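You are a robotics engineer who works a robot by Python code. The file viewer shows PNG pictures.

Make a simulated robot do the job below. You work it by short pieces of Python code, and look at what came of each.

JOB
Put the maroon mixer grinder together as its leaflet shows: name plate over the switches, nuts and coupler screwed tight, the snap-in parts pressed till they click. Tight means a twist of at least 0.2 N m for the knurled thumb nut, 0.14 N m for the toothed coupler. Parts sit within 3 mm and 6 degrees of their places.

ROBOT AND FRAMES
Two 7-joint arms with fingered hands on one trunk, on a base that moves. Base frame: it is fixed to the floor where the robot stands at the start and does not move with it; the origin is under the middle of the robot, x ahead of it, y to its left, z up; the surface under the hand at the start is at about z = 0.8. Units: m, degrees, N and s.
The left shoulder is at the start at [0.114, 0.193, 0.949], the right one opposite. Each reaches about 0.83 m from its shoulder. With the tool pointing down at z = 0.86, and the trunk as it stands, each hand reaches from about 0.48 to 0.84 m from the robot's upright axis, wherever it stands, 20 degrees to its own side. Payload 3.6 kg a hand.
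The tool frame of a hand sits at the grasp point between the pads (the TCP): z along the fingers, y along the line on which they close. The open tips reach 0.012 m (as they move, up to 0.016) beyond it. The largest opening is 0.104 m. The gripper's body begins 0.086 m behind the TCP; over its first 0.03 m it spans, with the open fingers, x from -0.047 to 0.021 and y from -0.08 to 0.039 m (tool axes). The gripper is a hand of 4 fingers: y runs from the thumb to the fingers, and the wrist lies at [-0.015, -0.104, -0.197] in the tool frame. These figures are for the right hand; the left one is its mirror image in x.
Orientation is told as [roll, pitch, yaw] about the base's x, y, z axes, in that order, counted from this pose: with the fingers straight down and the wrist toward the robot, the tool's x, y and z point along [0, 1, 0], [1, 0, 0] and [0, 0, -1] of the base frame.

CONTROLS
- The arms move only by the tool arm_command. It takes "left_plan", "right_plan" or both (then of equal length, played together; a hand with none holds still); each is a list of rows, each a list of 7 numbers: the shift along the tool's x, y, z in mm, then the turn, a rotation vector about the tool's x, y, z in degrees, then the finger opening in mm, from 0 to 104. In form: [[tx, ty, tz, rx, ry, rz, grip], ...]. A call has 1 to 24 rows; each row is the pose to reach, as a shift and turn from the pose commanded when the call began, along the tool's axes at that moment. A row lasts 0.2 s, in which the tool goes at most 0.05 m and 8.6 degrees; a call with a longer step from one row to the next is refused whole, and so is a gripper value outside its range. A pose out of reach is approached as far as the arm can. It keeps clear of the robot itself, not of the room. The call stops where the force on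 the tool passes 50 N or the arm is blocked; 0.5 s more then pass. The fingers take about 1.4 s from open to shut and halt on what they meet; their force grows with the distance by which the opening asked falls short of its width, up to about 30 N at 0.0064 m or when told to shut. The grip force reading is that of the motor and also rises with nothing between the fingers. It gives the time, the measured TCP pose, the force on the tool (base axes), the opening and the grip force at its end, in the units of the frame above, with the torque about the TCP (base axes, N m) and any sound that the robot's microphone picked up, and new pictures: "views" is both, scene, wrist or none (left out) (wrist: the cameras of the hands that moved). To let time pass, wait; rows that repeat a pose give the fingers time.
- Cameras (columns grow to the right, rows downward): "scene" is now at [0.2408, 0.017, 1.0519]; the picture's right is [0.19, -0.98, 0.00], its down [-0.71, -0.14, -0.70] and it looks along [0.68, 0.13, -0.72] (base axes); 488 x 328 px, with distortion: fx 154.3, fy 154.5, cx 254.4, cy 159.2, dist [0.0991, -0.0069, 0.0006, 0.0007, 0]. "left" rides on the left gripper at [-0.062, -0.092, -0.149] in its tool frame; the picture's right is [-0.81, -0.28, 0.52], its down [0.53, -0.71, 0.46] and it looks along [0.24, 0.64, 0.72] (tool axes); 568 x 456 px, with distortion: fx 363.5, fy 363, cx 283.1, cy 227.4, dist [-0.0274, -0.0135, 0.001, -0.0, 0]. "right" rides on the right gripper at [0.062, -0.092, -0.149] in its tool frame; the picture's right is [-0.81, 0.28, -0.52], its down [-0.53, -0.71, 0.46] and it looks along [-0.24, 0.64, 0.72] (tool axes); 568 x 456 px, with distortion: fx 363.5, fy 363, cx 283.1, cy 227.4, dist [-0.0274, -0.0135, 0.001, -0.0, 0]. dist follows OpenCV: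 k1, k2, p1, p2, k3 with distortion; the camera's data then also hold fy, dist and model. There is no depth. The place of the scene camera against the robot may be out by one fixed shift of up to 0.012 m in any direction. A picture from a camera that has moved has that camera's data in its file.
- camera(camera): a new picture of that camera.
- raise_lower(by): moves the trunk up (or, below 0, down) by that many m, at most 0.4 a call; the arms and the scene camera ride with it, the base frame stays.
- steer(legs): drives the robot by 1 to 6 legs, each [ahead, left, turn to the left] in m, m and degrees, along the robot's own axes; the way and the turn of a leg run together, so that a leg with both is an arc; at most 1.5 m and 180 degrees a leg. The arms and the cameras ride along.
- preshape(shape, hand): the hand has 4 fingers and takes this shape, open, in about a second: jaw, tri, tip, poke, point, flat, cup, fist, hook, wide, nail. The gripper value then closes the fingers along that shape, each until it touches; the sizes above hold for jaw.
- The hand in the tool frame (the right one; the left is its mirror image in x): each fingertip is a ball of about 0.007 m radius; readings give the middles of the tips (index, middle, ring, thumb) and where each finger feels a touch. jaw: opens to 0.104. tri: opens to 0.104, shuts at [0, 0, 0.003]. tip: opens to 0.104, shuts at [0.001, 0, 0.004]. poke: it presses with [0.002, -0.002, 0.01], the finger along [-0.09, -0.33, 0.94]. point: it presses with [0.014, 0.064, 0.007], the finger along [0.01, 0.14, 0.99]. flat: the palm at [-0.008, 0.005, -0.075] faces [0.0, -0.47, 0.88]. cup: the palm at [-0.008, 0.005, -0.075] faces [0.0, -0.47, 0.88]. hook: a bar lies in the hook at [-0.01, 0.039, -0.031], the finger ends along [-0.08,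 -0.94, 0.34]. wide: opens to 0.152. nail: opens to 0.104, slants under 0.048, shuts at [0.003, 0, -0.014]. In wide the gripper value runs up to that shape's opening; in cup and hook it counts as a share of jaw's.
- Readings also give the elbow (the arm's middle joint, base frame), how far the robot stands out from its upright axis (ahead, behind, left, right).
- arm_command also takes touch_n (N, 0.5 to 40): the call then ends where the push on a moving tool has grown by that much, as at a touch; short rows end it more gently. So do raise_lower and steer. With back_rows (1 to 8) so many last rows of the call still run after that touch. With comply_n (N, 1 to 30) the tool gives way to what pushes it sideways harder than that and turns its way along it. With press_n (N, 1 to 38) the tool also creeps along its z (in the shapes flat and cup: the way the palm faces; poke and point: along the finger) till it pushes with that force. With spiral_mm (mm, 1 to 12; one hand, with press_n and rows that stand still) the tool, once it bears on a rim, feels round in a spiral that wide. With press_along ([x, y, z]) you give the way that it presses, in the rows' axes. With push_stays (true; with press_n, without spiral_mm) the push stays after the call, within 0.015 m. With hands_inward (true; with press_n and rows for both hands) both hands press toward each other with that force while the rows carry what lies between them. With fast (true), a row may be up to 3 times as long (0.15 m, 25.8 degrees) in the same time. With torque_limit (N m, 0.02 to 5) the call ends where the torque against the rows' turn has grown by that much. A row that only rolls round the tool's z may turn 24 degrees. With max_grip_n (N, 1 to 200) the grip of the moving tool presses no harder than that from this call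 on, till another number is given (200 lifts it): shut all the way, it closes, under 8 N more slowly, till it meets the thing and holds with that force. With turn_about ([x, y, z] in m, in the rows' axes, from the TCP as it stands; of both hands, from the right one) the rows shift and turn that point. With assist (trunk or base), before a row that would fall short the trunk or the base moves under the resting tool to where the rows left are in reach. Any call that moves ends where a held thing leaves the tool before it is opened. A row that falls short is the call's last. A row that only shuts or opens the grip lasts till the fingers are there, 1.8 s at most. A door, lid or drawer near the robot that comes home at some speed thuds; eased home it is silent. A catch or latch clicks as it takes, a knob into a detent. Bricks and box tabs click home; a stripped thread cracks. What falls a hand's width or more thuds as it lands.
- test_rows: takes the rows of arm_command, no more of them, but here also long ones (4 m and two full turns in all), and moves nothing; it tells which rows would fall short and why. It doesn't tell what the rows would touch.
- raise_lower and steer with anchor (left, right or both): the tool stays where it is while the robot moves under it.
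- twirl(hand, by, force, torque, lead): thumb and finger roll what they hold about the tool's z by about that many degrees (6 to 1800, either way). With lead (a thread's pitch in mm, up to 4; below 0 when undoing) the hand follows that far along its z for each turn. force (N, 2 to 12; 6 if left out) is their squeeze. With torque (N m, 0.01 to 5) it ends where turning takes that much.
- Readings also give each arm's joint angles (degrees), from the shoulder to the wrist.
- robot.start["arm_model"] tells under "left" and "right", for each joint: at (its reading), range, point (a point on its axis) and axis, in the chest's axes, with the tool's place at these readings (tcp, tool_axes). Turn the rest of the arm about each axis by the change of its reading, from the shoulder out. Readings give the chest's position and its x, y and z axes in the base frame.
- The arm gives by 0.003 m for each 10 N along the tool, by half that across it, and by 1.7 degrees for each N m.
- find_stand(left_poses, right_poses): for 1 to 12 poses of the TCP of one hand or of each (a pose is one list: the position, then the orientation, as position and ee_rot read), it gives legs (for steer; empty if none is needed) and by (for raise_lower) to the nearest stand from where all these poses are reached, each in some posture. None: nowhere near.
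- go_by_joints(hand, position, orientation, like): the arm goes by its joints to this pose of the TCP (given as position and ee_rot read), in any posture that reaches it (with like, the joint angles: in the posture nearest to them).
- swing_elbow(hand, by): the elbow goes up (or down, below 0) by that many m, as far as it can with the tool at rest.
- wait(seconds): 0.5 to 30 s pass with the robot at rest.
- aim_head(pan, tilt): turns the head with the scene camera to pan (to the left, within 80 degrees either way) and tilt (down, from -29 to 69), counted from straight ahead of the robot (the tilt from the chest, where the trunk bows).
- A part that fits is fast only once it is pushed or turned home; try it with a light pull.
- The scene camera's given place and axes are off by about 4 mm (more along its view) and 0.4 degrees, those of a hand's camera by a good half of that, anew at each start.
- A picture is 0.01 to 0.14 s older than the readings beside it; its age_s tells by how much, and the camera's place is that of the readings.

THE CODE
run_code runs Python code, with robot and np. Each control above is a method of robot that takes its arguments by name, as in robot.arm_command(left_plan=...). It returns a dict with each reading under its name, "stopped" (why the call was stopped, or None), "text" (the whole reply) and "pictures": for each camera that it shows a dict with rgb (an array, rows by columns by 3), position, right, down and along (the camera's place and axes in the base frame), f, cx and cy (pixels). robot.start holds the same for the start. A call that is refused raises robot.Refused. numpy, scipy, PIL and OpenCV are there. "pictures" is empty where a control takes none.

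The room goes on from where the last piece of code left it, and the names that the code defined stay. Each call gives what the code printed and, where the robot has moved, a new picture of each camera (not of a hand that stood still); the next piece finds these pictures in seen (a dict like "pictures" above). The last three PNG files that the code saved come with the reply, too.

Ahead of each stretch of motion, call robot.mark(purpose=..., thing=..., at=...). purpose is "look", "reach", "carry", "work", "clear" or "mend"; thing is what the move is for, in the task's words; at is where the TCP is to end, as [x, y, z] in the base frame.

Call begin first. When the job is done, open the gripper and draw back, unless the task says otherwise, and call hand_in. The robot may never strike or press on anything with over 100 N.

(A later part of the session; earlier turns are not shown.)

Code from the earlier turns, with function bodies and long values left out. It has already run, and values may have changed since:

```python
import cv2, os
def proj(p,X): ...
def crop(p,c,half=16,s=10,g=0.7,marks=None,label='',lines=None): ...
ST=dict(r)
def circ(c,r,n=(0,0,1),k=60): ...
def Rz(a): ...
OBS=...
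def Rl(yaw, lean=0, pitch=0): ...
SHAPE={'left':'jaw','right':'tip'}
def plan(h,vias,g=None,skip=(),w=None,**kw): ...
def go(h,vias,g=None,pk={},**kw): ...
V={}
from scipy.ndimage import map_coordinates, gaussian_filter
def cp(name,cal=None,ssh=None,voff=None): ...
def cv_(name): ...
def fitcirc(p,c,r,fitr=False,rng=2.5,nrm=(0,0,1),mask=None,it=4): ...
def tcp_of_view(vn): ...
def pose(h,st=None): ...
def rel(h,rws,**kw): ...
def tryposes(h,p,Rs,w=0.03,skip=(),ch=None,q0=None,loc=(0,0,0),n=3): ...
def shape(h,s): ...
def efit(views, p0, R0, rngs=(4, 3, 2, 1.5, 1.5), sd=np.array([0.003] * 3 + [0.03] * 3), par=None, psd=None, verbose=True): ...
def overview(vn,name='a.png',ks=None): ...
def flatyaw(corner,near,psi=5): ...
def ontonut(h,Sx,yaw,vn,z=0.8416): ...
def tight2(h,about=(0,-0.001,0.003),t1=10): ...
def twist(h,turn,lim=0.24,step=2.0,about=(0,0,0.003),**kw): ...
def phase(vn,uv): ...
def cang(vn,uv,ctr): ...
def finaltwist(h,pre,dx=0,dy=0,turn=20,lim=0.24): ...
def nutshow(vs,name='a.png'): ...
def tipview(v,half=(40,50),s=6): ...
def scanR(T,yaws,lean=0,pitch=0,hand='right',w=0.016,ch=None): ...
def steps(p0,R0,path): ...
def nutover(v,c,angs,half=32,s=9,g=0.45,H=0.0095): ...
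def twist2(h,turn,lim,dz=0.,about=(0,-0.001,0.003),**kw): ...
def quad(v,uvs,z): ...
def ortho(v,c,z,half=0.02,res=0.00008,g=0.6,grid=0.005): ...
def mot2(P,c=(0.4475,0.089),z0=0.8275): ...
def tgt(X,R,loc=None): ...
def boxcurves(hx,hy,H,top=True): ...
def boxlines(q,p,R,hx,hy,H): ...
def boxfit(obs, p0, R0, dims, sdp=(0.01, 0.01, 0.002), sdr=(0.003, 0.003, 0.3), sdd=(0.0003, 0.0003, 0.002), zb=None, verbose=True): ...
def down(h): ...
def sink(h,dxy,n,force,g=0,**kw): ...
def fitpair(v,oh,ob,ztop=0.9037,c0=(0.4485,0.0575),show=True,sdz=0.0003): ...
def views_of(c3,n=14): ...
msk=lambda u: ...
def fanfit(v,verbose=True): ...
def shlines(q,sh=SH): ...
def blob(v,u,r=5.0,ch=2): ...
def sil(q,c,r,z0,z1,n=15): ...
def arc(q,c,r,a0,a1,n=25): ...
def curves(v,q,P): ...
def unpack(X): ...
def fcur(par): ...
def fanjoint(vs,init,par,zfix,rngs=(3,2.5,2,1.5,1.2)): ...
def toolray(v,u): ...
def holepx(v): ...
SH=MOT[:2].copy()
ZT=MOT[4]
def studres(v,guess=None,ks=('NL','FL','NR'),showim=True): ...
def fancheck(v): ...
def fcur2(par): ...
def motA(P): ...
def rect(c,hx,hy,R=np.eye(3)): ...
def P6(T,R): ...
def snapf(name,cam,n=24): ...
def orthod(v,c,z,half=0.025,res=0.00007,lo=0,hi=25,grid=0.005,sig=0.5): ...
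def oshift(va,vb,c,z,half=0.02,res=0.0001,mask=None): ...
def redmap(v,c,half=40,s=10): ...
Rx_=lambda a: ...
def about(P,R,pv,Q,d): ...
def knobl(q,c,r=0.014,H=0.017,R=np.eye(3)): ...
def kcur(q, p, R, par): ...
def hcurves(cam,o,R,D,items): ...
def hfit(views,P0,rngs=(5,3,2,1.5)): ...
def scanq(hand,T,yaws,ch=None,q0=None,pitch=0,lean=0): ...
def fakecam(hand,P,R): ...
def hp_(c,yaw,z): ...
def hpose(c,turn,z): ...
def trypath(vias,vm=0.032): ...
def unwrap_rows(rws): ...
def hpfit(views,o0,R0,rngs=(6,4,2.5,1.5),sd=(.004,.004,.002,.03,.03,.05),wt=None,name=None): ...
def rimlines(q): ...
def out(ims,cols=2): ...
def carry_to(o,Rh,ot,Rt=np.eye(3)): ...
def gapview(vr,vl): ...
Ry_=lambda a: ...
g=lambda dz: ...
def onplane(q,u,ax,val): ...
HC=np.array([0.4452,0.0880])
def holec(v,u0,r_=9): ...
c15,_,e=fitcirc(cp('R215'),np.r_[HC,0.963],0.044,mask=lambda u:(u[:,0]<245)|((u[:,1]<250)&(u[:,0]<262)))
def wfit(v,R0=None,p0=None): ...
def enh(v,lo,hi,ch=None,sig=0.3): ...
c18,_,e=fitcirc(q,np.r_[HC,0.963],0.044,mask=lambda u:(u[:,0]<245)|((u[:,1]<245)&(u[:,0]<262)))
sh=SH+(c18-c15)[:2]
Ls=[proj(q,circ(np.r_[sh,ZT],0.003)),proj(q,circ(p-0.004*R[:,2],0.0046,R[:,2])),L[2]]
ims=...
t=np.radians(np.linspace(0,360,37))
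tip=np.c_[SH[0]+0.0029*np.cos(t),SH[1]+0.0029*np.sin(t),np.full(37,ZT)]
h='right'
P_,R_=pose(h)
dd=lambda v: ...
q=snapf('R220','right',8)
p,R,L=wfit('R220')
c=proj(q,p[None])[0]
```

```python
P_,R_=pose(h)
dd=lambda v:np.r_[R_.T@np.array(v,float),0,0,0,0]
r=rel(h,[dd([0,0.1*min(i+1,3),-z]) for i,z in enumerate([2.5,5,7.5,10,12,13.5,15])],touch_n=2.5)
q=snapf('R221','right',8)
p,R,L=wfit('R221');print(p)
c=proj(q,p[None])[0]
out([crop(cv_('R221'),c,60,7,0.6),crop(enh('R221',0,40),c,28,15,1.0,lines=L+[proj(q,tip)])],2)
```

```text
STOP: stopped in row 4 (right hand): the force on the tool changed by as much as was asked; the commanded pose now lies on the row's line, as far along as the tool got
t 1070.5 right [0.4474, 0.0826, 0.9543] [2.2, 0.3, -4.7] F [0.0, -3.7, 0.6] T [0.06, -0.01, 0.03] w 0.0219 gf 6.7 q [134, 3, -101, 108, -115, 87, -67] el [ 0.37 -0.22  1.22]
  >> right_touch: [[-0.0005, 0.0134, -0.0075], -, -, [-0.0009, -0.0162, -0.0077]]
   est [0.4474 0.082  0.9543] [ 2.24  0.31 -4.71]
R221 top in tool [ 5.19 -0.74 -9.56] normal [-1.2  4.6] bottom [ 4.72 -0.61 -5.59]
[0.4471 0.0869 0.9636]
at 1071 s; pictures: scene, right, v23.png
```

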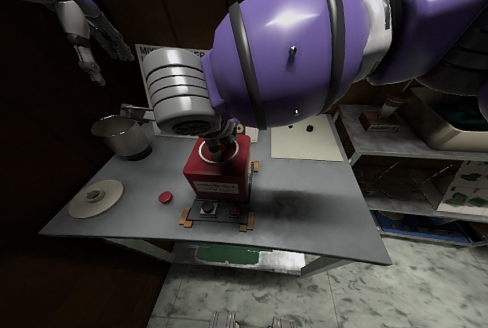

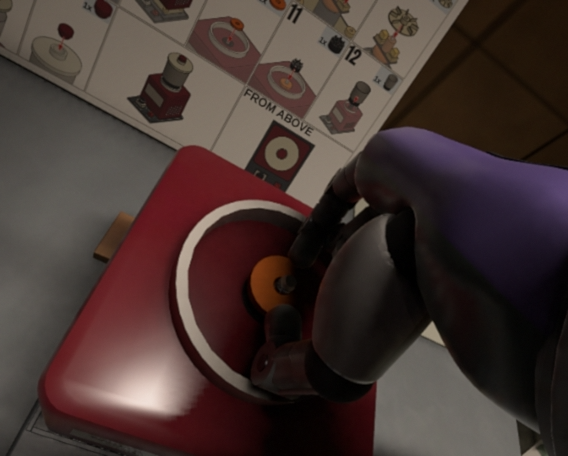

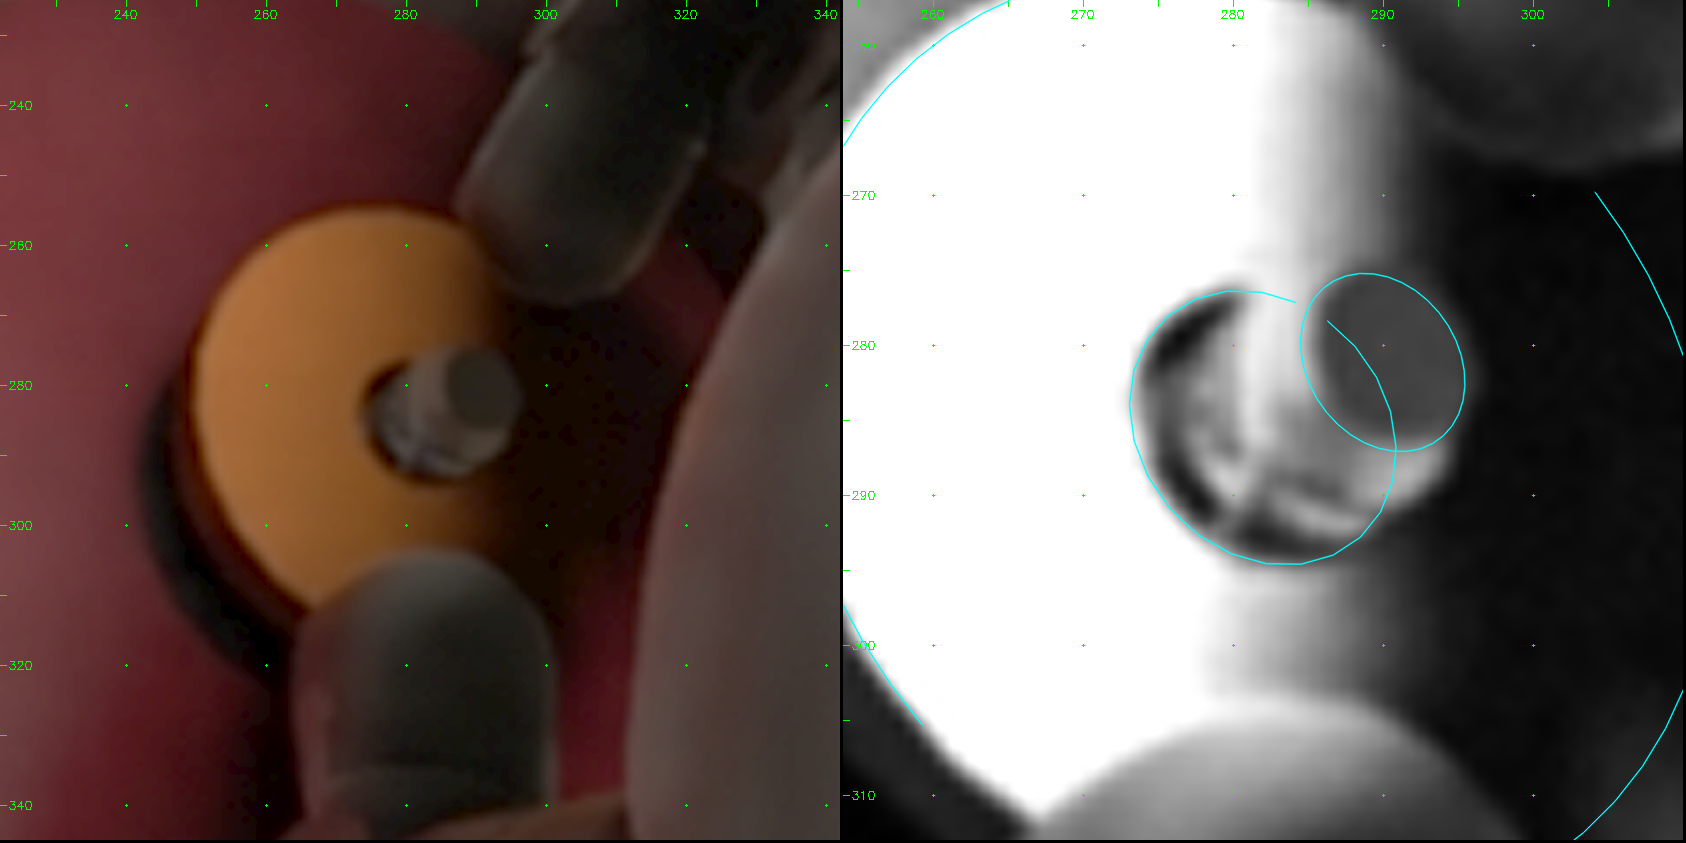

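```python
P_,R_=pose(h)
dd=lambda v:np.r_[R_.T@np.array(v,float),0,0,0,0]
r=rel(h,[dd([-0.2,-0.7,-z]) for i,z in enumerate([1,3,5,7,8.5,10,11])],touch_n=4.5)
q=snapf('R222','right',8)
p,R,L=wfit('R222');print(p)
c=proj(q,p[None])[0]
out([crop(cv_('R222'),c,60,7,0.6),crop(enh('R222',0,40),c,28,15,1.0,lines=L+[proj(q,tip)])],2)
```

```text
STOP: stopped in row 5 (right hand): the force on the tool changed by as much as was asked; the commanded pose now lies on the row's line, as far along as the tool got
t 1072.0 right [0.4467, 0.082, 0.9503] [2.2, 0.4, -4.7] F [0.3, -0.7, 0.9] T [0.02, 0.06, 0.02] w 0.022 gf 7.7 q [133, 4, -101, 108, -116, 87, -67] el [ 0.38 -0.22  1.21]
  >> right_touch: [[0.0002, 0.0137, -0.0073], -, -, [-0.0009, -0.0159, -0.0067]]
   est [0.4472 0.0819 0.9503] [ 2.23  0.32 -4.71]
R222 top in tool [ 5.39 -0.53 -9.22] normal [-0.9  5.5] bottom [ 4.86 -0.41 -5.26]
[0.4472 0.0869 0.9598]
at 1072 s; pictures: scene, right, v24.png
```

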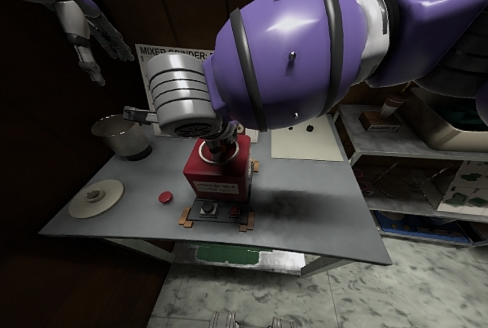

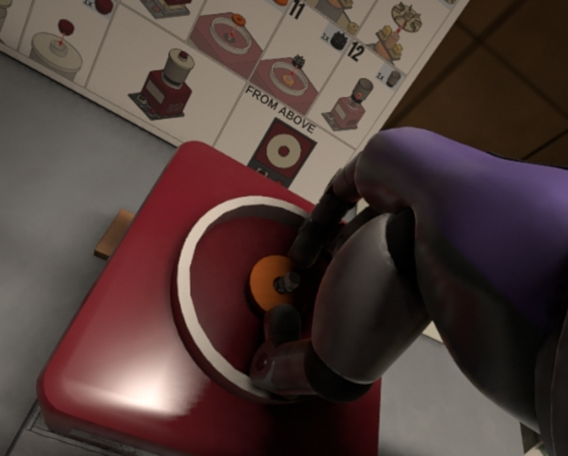

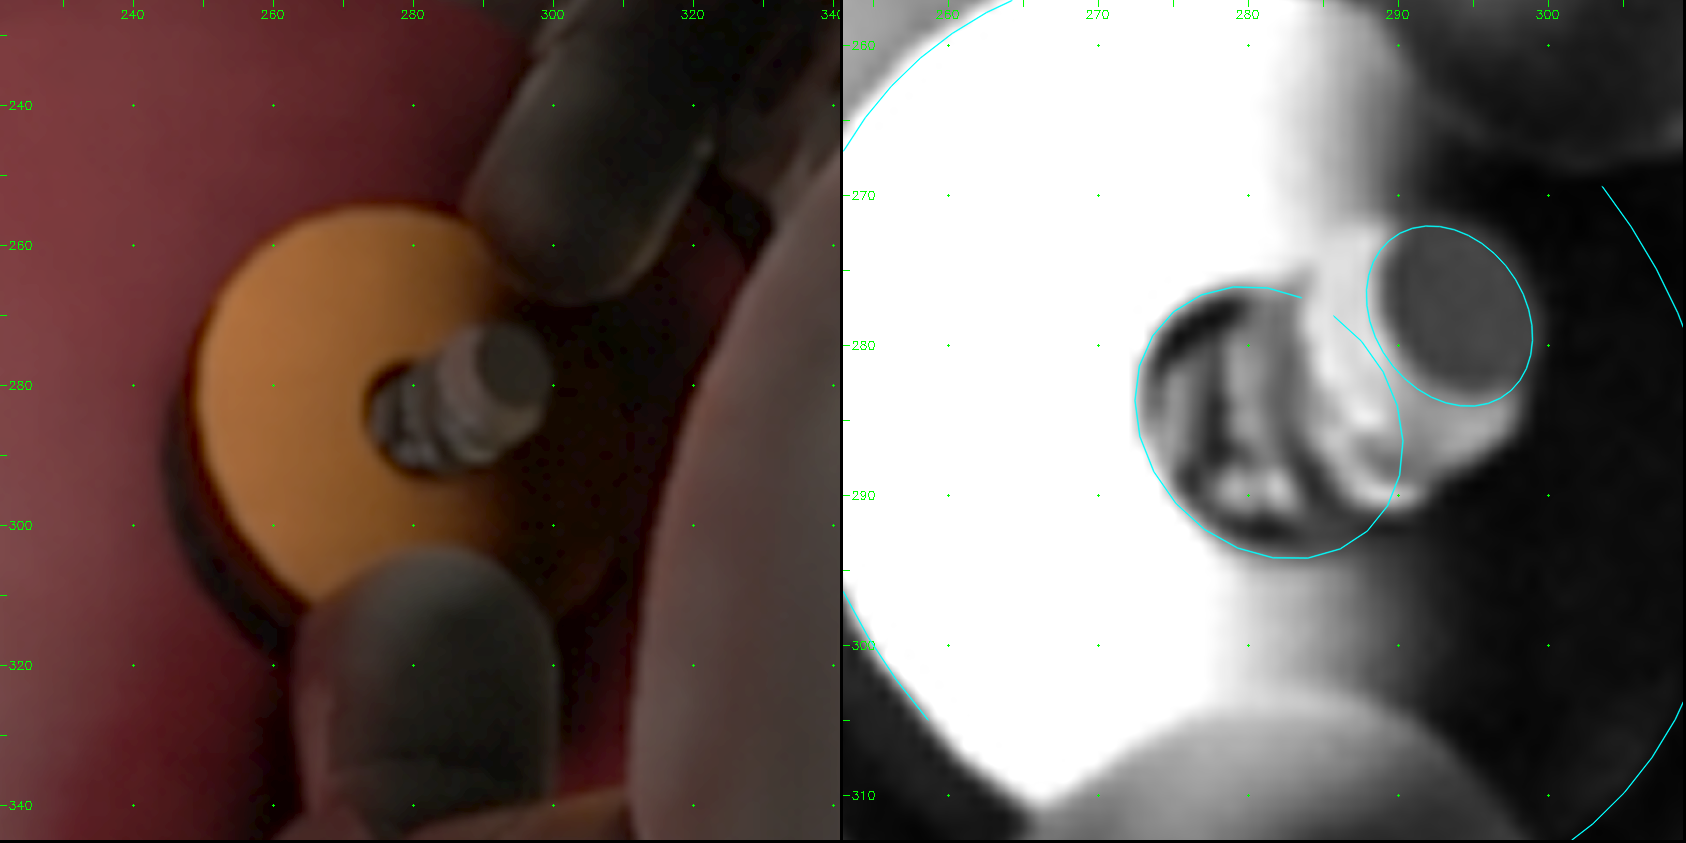

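```python
P_,R_=pose(h)
dd=lambda v:np.r_[R_.T@np.array(v,float),0,0,0,0]
r=rel(h,[dd([0,-0.3,-z]) for i,z in enumerate([1.5,3,4,5,6,7])],touch_n=3.5)
q=snapf('R223','right',8)
p,R,L=wfit('R223');print(p)
c=proj(q,p[None])[0]
out([crop(cv_('R223'),c,60,7,0.6),crop(enh('R223',0,40),c,28,15,1.0,lines=L+[proj(q,tip)])],2)
```

```text
STOP: stopped in row 3 (right hand): the force on the tool changed by as much as was asked; the commanded pose now lies on the row's line, as far along as the tool got
t 1073.1 right [0.4464, 0.0819, 0.9503] [2.2, 0.3, -4.7] F [0.7, -1.2, 1.5] T [0.0, 0.05, 0.01] w 0.022 gf 7.4 q [133, 4, -101, 108, -116, 87, -67] el [ 0.38 -0.22  1.21]
  >> right_touch: [[-0.0004, 0.0136, -0.0076], -, -, [-0.0014, -0.0161, -0.0061]]
   est [0.4472 0.0819 0.9503] [ 2.24  0.32 -4.72]
R223 top in tool [  7.14  -3.95 -15.41] normal [ 1.  10.6] bottom [  6.25  -3.94 -11.51]
[0.4439 0.0887 0.9661]
at 1073 s; pictures: scene, v25.png
```

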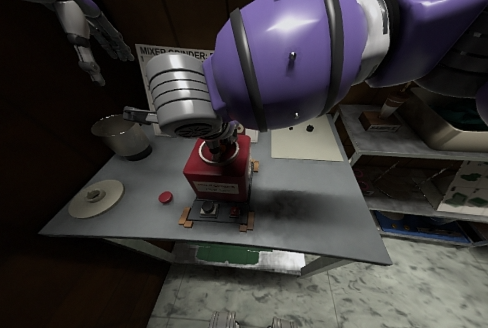

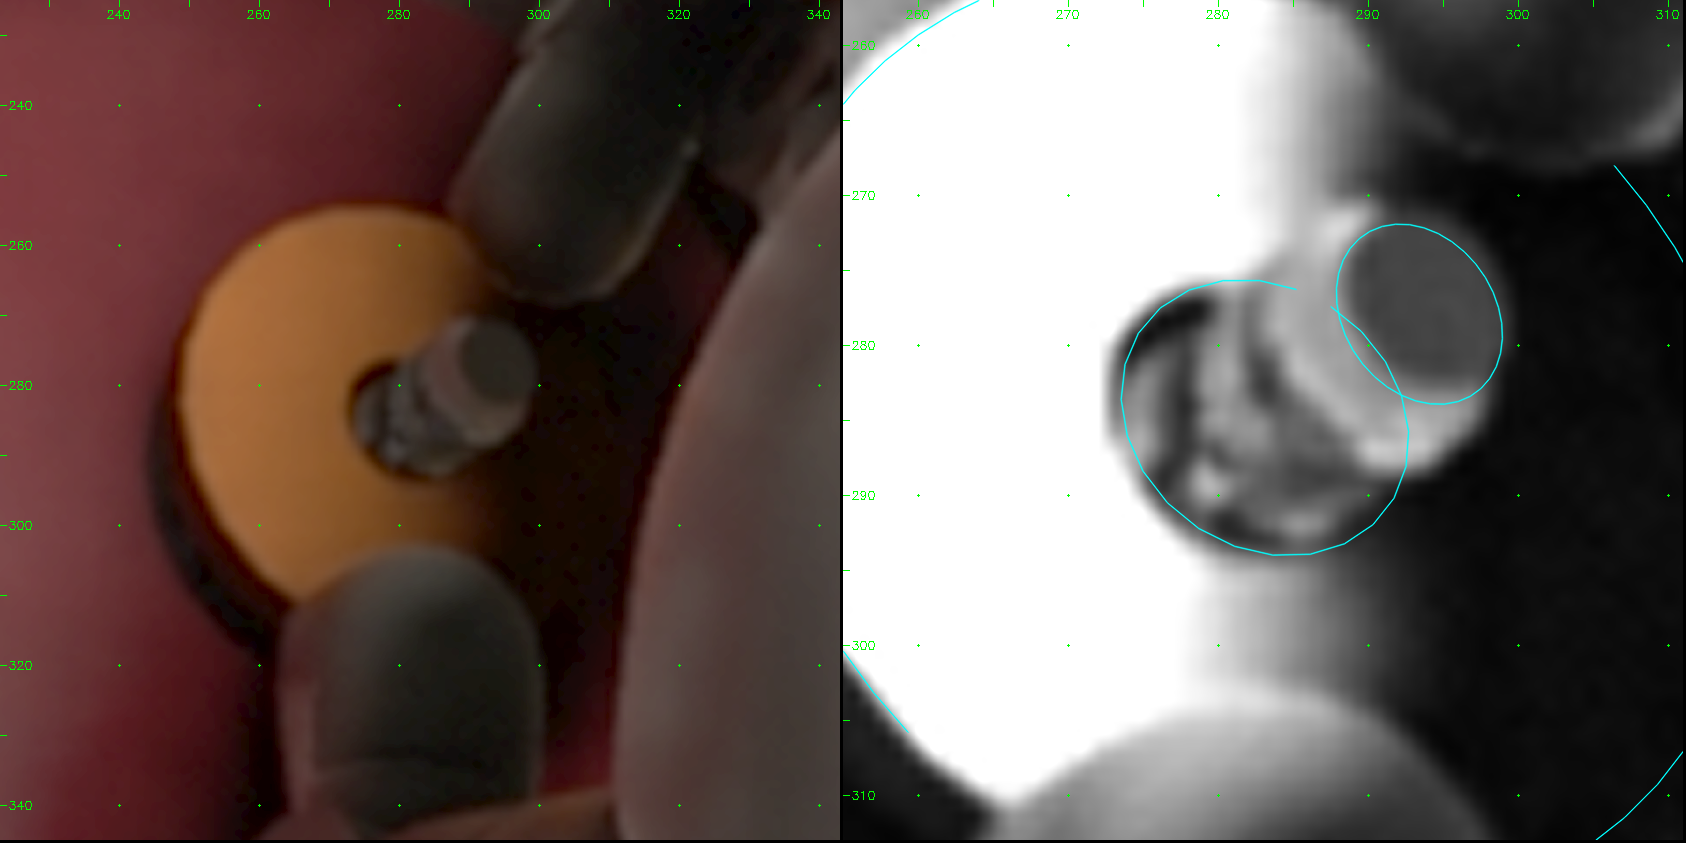

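```python
P_,R_=pose(h)
robot.mark(purpose='clear',thing='orange washer',at=[0.447,0.082,0.995])
dg=lambda v,g:np.r_[R_.T@np.array(v,float),0,0,0,g]
r=rel(h,[dg([0,0,1.5],0),dg([0,0,2.5],26),dg([0,0,3.5],29),dg([0,0,5],31),dg([0,0,10],32),dg([0,0,25],32),dg([0,0,45],32)])
q=snapf('R224','right',8)
c=proj(q,np.r_[SH,0.954][None])[0]
tt=np.radians(np.linspace(0,360,49));circle=lambda c,r,z:np.c_[c[0]+r*np.cos(tt),c[1]+r*np.sin(tt),np.full(49,z)]
out([crop(cv_('R224'),c,60,7,0.6),crop(cv_('R224'),c,40,10,0.6,lines=[proj(q,circle(SH,0.016,0.954)),proj(q,circle(SH,0.016,0.950)),proj(q,tip)])],2)
```

```text
t 1075.2 right [0.4458, 0.0813, 0.9944] [2.2, 0.3, -4.7] F [0.4, 0.5, -1.0] T [-0.01, 0.02, 0.02] w 0.0305 gf 0.0 q [137, 4, -97, 108, -110, 89, -70] el [ 0.37 -0.22  1.24]
   est [0.447  0.0818 0.9951] [ 2.24  0.32 -4.72]
at 1075 s; pictures: scene, right, v26.png
```

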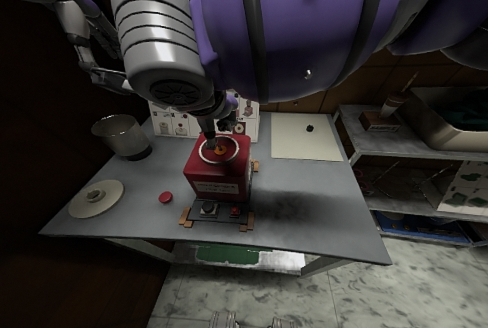

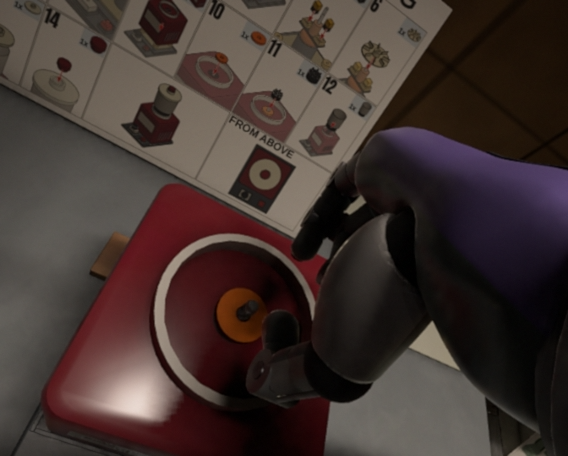

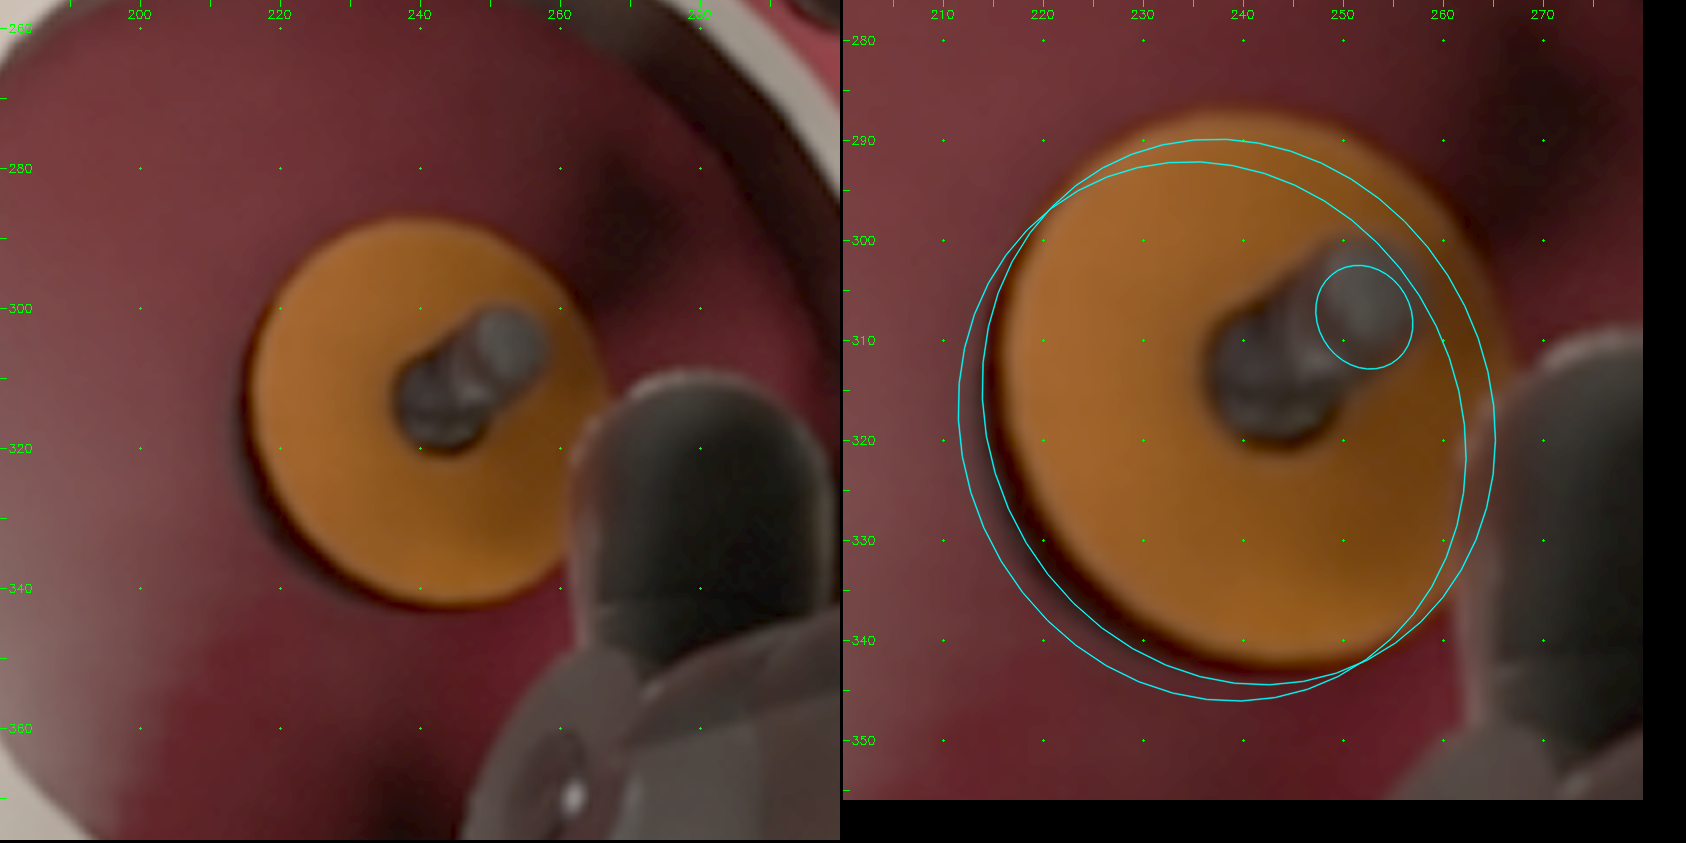

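```python
q=cp('R224')
A=lambda r,z,a:np.c_[r*np.cos(a),r*np.sin(a),np.full(len(a),z)]
t_=lambda a0,a1,n:np.radians(np.linspace(a0,a1,n))
print(c15)
for k,v in OBS.items(): print(k,v)
```

```text
[0.4456 0.0872 0.963 ]
wall <function <lambda> at 0x7fd354562520>
lwall <function <lambda> at 0x7fd354debba0>
leaflet <function <lambda> at 0x7fd354e198a0>
jar <function <lambda> at 0x7fd354debb00>
side <function <lambda> at 0x7fd354deb7e0>
cup <function <lambda> at 0x7fd354deb740>
shelf <function <lambda> at 0x7fd354deb920>
coup <function cyl.<locals>.<lambda> at 0x7fd354de85e0>
table <function <lambda> at 0x7fd354560f40>
sw <function <lambda> at 0x7fd354482d40>
red <function <lambda> at 0x7fd3543c6e80>
knob <function cyl.<locals>.<lambda> at 0x7fd3543c4540>
housing <function <lambda> at 0x7fd3543c6d40>
at 1075 s; pictures: none, as the robot has not moved
```

```python
q=cp('R224')
P0=np.r_[SH,0.956]
def cf(par):
    return [A(0.016,par[0],t_(-60,170,40)),A(0.0046,par[0],t_(60,220,14)),A(0.0029,ZT-0.956,t_(0,345,24)),A(0.044,0.007,t_(-10,150,40))+[HC[0]-SH[0],HC[1]-SH[1],0],A(0.0491,0.007,t_(-10,150,40))+[HC[0]-SH[0],HC[1]-SH[1],0]]
p,R,par=efit([(q,cf)],P0,np.eye(3),sd=np.array([.003,.003,.001,1e-4,1e-4,1e-4]),par=[0.],psd=np.array([0.004]))
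L=[proj(q,p+C@R.T) for C in cf(par)]
ims=[crop(cv_('R224'),proj(q,p[None])[0],100,4,0.6,lines=L)]
CP=np.array([0.736,-0.217,0.820])
for v in ['R185','R186','R178','R196','R197']:
    qq=cp(v);c=proj(qq,CP[None])[0];print(v,c,np.linalg.norm(qq['position']-CP))
    ims.append(crop(cv_(v),c,28,14,0.45,label=v,lines=[proj(qq,circle(CP,0.013,0.820)),proj(qq,circle(CP,0.013,0.805))]))
out(ims,2)
SHAPE['right']='tip'
print(scanq('right',[0.736,-0.217,0.815],[-60,-45,-30,-15,0,15]))
SHAPE['right']='nail'
```

```text
efit [447.95  86.02 956.6 ] res [0.05, -0.2, 0.25, -0.25, 0.1] par [-0.5]
R185 [ 32.9462 268.2527] 0.16161561090232815
R186 [ 48.6275 243.8844] 0.13821060500424676
R178 [458.0826 422.5637] 0.2612051384967105
R196 [213.0323 144.0147] 0.2652712900295692
R197 [237.4823 109.1011] 0.24101134947821698
-60:18/1 -45:ok -30:ok -15:ok 0:ok 15:3/1
at 1075 s; pictures: none, as the robot has not moved
```

```python
out([cv2.resize(i,(600,600)) for i in ims],3)
```

```text
at 1075 s; pictures: v28.png
```

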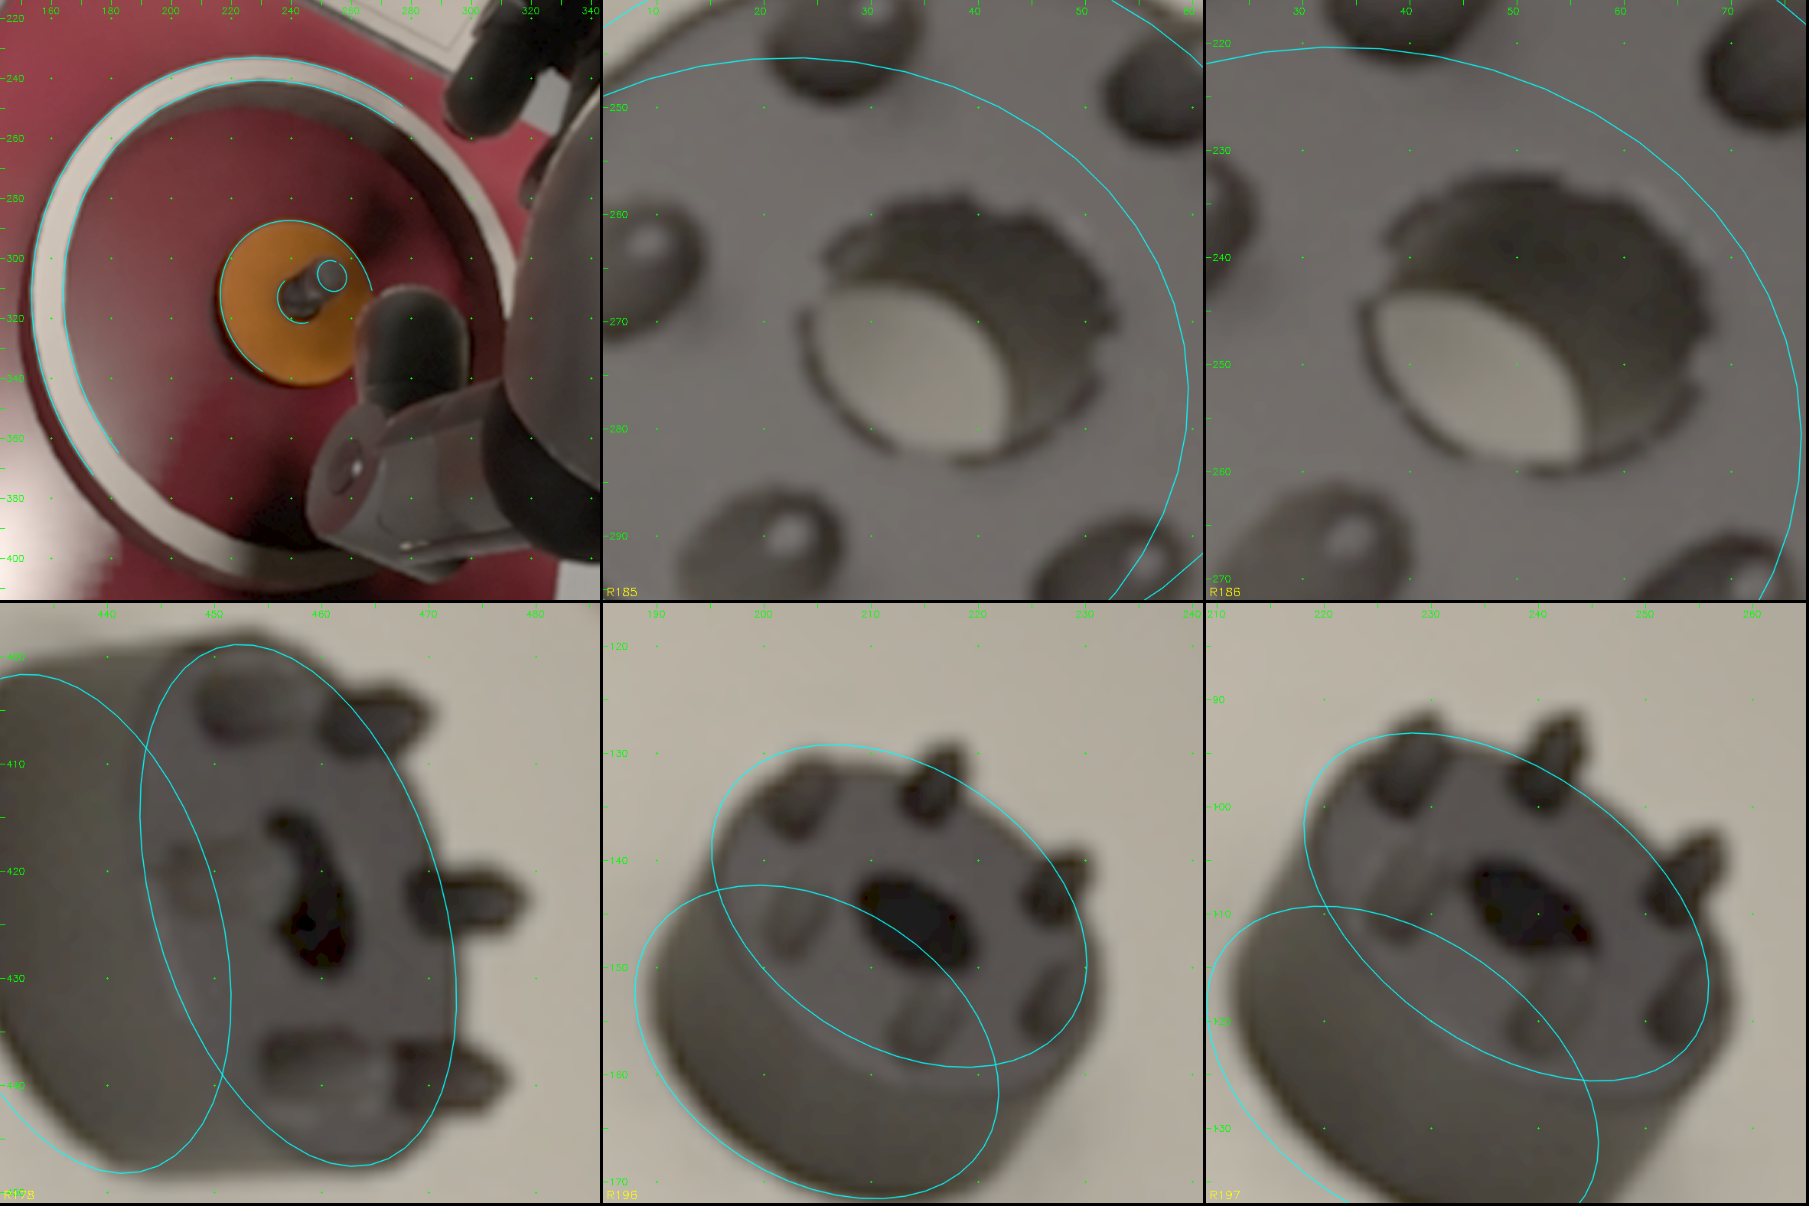

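```python
CP=np.array([0.7358,-0.2175,0.820])
Rc=Rl(-15)
Tc=tgt([CP[0],CP[1],0.8155],Rc)
print(Tc)
SHAPE['right']='tip'
vias=[(np.array([0.52,-0.02,1.02]),Rl(-8)),(np.array([0.68,-0.19,0.93]),Rl(-14)),(Tc+[0,0,0.035],Rc)]
path=plan(h,vias,44,skip=('coup',))
tryposes(h,Tc,[-15],0.044,skip=('coup',))
```

```text
[ 0.7355 -0.218   0.819 ]
check right 13 rows; unreach [] clear [(0.025, 'housing', 'row0', 's0'), (0.07, 'table', 'row12', 's1'), (0.092, 'wall', 'row12', 's1')] q [ 116.   21. -105.   49. -113.   51. -123.]
every row is in reach
-15 err 0 0 [(0.035, 'table', 1), (0.091, 'side', 13), (0.092, 'wall', 1)] [ 114.   19. -109.   45. -112.   46. -122.]
at 1075 s; pictures: scene
```

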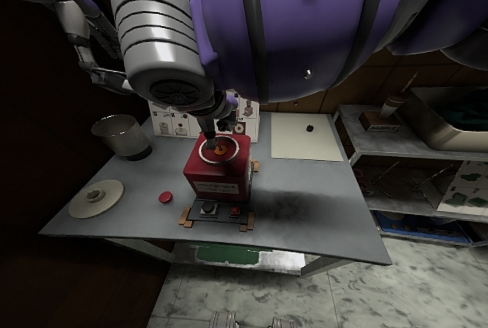

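```python
robot.mark(purpose='reach',thing='toothed coupler',at=Tc.tolist())
shape(h,'tip')
r=go(h,vias,44,max_grip_n=200)
print(r['right_fingertips'])
q=snapf('R225','right',8)
def cpfit(v,p0,R0=np.eye(3),sd=np.array([.003,.003,.0003,1e-4,1e-4,1e-4]),verbose=True):
    q=cp(v);d=q['position']-p0;az=np.degrees(np.arctan2(d[1],d[0]))
    cs=[A(0.013,0,t_(az+95,az+265,30)),A(0.013,-0.015,t_(az-80,az+80,30)),A(0.004,0,t_(0,345,24))]
    for s in (-1,1):
        a=np.radians(az+s*86);cs.append(np.c_[np.full(8,0.013*np.cos(a)),np.full(8,0.013*np.sin(a)),np.linspace(-0.002,-0.013,8)])
    p,R=efit([(q,cs)],p0,R0,sd=sd,verbose=verbose)
    return p,R,[proj(q,p+C@R.T) for C in cs]
p,R,L=cpfit('R225',CP)
out([crop(cv_('R225'),proj(q,p[None])[0],60,7,0.5,lines=L)],1)
```

```text
t 1076.1 right [0.4461, 0.0813, 0.9943] [2.2, 0.3, -4.7] F [0.6, -0.1, 0.8] T [0.01, 0.0, 0.0] w 0.0963 gf 0.0 q [137, 4, -97, 108, -110, 89, -70] el [ 0.37 -0.22  1.23]
[[0.0007, 0.0568, 0.0034], [-0.009, -0.004, -0.0478], [-0.0248, -0.0071, -0.0555], [0.0011, -0.0579, 0.002]]
t 1079.6 right [0.7348, -0.2197, 0.8538] [-0.1, 0.1, -15.1] F [0.8, 0.2, 0.3] T [-0.03, -0.02, 0.03] w 0.0436 gf 0.0 q [117, 21, -105, 49, -113, 51, -123] el [ 0.37 -0.31  1.12]
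   est [ 0.735  -0.2192  0.8539] [ -0.07   0.07 -15.07]
[[0.0, 0.0292, 0.003], [-0.0089, -0.0046, -0.0467], [-0.0251, -0.0077, -0.0549], [-0.0002, -0.0296, 0.0023]]
efit [ 736.41 -217.59  820.65] res [0.3, 0.1, -0.25, 0.45, 0.6] par []
at 1080 s; pictures: scene, right, v29.png
```

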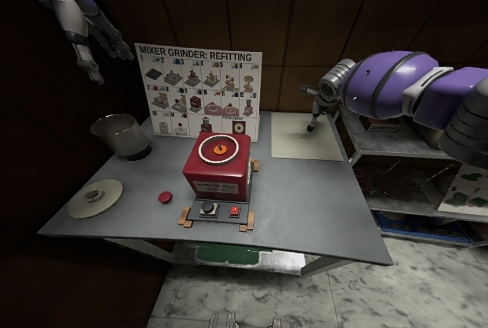

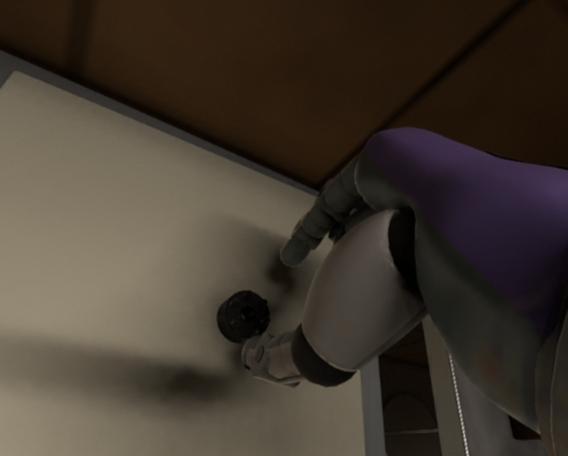

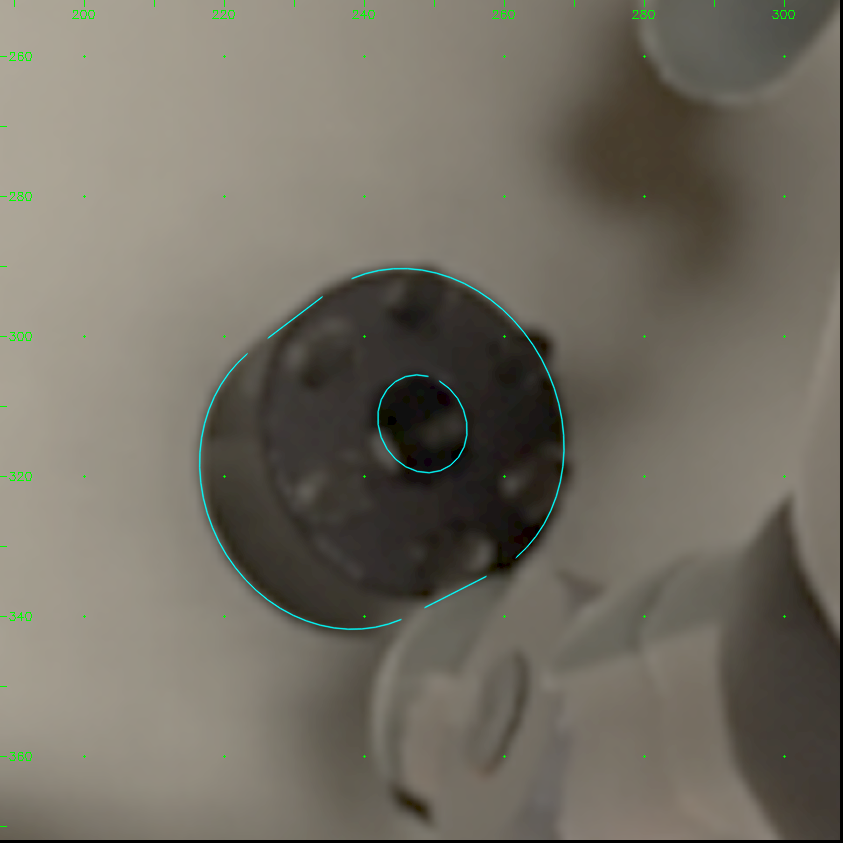

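```python
CP=np.array([0.7366,-0.2177,0.8203])
Tc=tgt([CP[0],CP[1],0.8157],Rc,(0.0003,0,0.0035))
go(h,[(Tc+[0,0,0.008],Rc),(Tc,Rc)],38,pk=dict(vmax=0.009,blend=0),touch_n=3)
q=snapf('R226','right',8)
p,R,L=cpfit('R226',CP);P_,R_=pose(h);print('top in tool',(R_.T@(p-P_)*1000).round(2),ST['right_fingertips'])
out([crop(cv_('R226'),proj(q,p[None])[0],60,7,0.5,lines=L)],1)
```

```text
t 1081.4 right [0.7365, -0.2178, 0.8204] [-0.1, 0.0, -15.1] F [-0.3, -0.8, -0.2] T [0.03, -0.02, -0.04] w 0.0403 gf 0.0 q [113, 19, -106, 45, -114, 48, -123] el [ 0.37 -0.29  1.1 ]
   est [ 0.7365 -0.2179  0.8196] [ -0.03   0.   -15.03]
efit [ 737.4  -219.12  820.36] res [-0.0, -0.02, 0.0, 0.43, 0.0] par []
top in tool [-1.07  1.15 -0.69] [[0.0002, 0.0258, 0.0045], [-0.0089, -0.0046, -0.0467], [-0.0251, -0.0077, -0.0549], [0.0005, -0.0265, 0.003]]
at 1081 s; pictures: scene, right, v30.png
```

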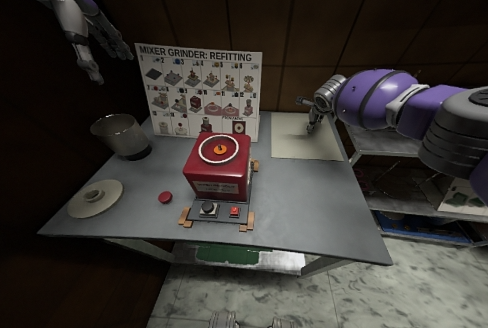

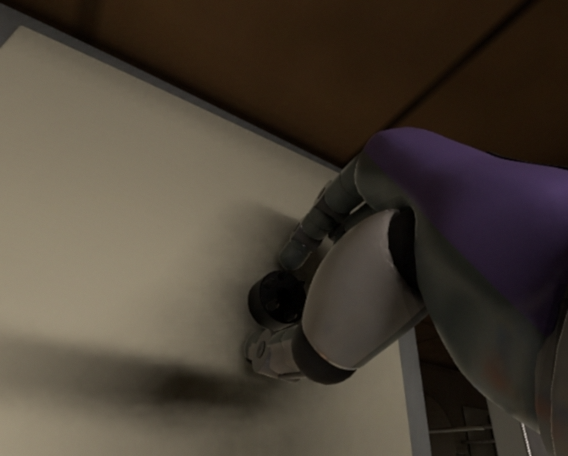

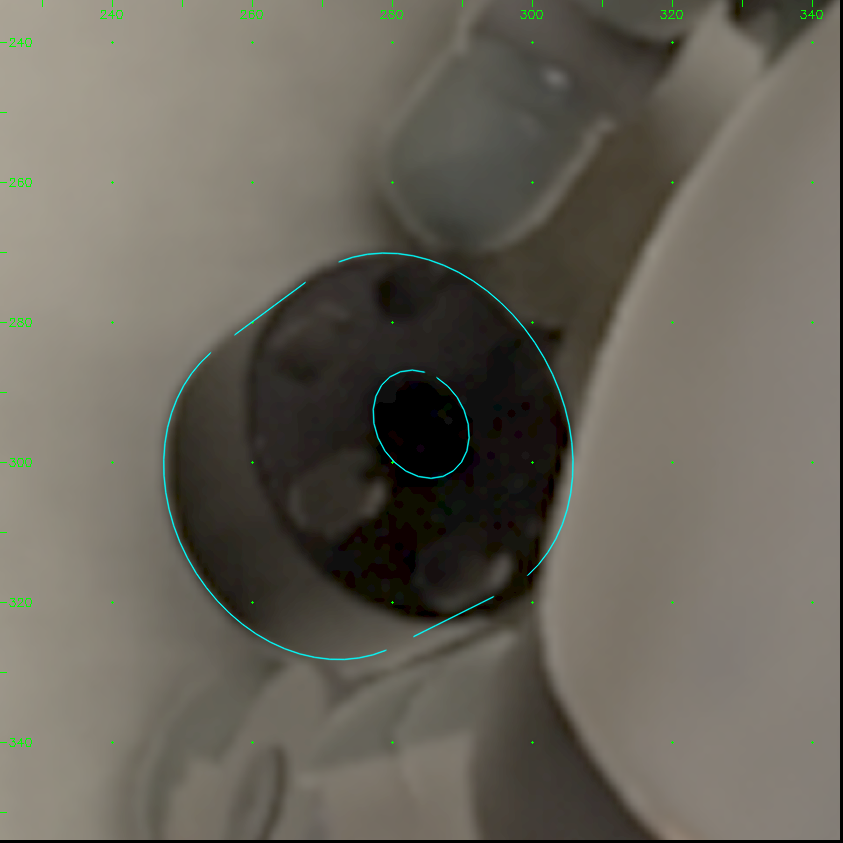

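```python
r=rel(h,[[-1.4,1.2,0.5,0,0,0,35],[-1.4,1.2,0.5,0,0,0,32],[-1.4,1.2,0.5,0,0,0,0]],max_grip_n=9)
print(r['right_fingertips'])
q=snapf('R227','right',8)
p,R,L=cpfit('R227',p);P_,R_=pose(h);print('top in tool',(R_.T@(p-P_)*1000).round(2),ST['right_fingertips'])
out([crop(cv_('R227'),proj(q,p[None])[0],60,7,0.5,lines=L)],1)
```

```text
t 1083.5 right [0.7374, -0.2183, 0.8202] [-0.1, 0.0, -15.1] F [-0.8, 0.4, 0.4] T [-0.02, -0.01, 0.05] w 0.0243 gf 3.7 q [113, 19, -105, 44, -114, 48, -124] el [ 0.37 -0.29  1.1 ]
  >> right_touch: [[-0.0001, 0.0143, 0.0036], -, -, [0.0002, -0.0122, 0.0027]]
   est [ 0.7374 -0.2192  0.8194] [ -0.06  -0.   -15.02]
[[0.0009, 0.0196, 0.0039], [-0.009, -0.0041, -0.0529], [-0.0246, -0.0072, -0.0607], [0.0003, -0.0189, 0.0023]]
efit [ 737.51 -218.91  820.58] res [0.0, 0.0, 0.0, 0.9, 0.11] par []
top in tool [ 0.35  0.15 -1.13] [[0.0009, 0.0196, 0.0039], [-0.009, -0.0041, -0.0529], [-0.0246, -0.0072, -0.0607], [0.0003, -0.0189, 0.0023]]
at 1083 s; pictures: scene, right, v31.png
```

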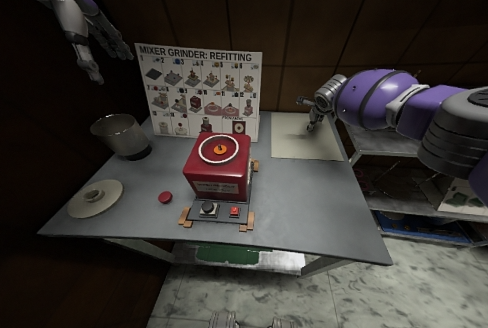

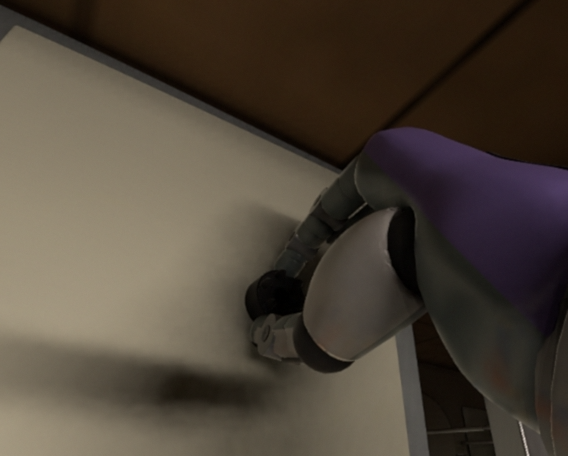

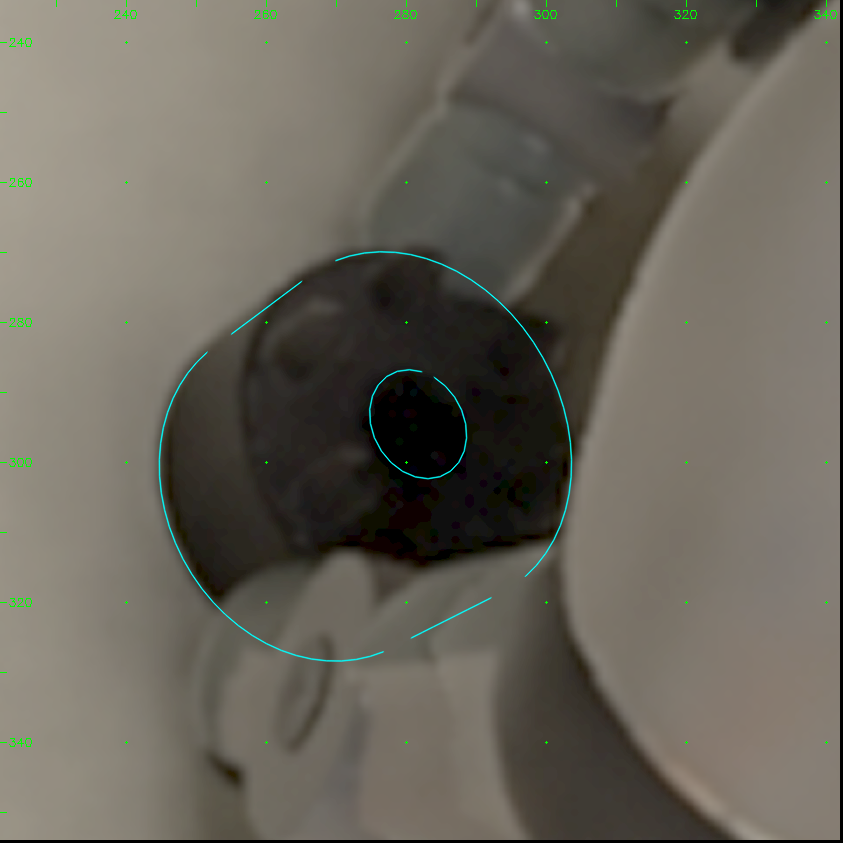

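```python
P_,R_=pose(h)
CL=np.array([0.0003,0.0006,-0.0005])  # top centre in tool
Rs_=Rl(-8)
Th=np.r_[SH,ZT+0.015+0.010]-Rs_@CL
robot.mark(purpose='carry',thing='toothed coupler',at=[Th[0],Th[1],0.985])
r=rel(h,[[0,0,0,0,0,0,0],[0,0,-4,0,0,0,0],[0,0,-12,0,0,0,0]],max_grip_n=9)
print(r['right_fingertips'])
vias=[(P_+[-0.01,0.005,0.06],R_),(np.array([0.64,-0.12,0.98]),Rl(-12)),(Th+[0.02,-0.03,0.025],Rs_),(Th,Rs_)]
path=plan(h,vias,0,skip=('coup',),w=0.026)
```

```text
t 1084.5 right [0.7376, -0.2194, 0.8316] [-0.1, 0.0, -15.1] F [0.1, 0.3, 0.0] T [-0.01, 0.0, -0.03] w 0.0236 gf 3.8 q [114, 20, -105, 46, -113, 49, -124] el [ 0.37 -0.3   1.11]
  >> right_touch: [[-0.0003, 0.0144, 0.0034], -, -, [-0.0003, -0.0144, 0.0032]]
   est [ 0.7373 -0.2192  0.8315] [ -0.07  -0.   -15.04]
[[-0.0003, 0.0188, 0.0042], [-0.0069, -0.0035, -0.056], [-0.025, -0.0064, -0.063], [-0.0005, -0.0204, 0.0026]]
check right 14 rows; unreach [] clear [(0.019, 'housing', 'row13', 's0'), (0.068, 'table', 'row0', 's1'), (0.096, 'wall', 'row0', 's1')] q [ 138.    1.  -97.  104. -108.   92.  -69.]
every row is in reach
at 1085 s; pictures: scene, right
```

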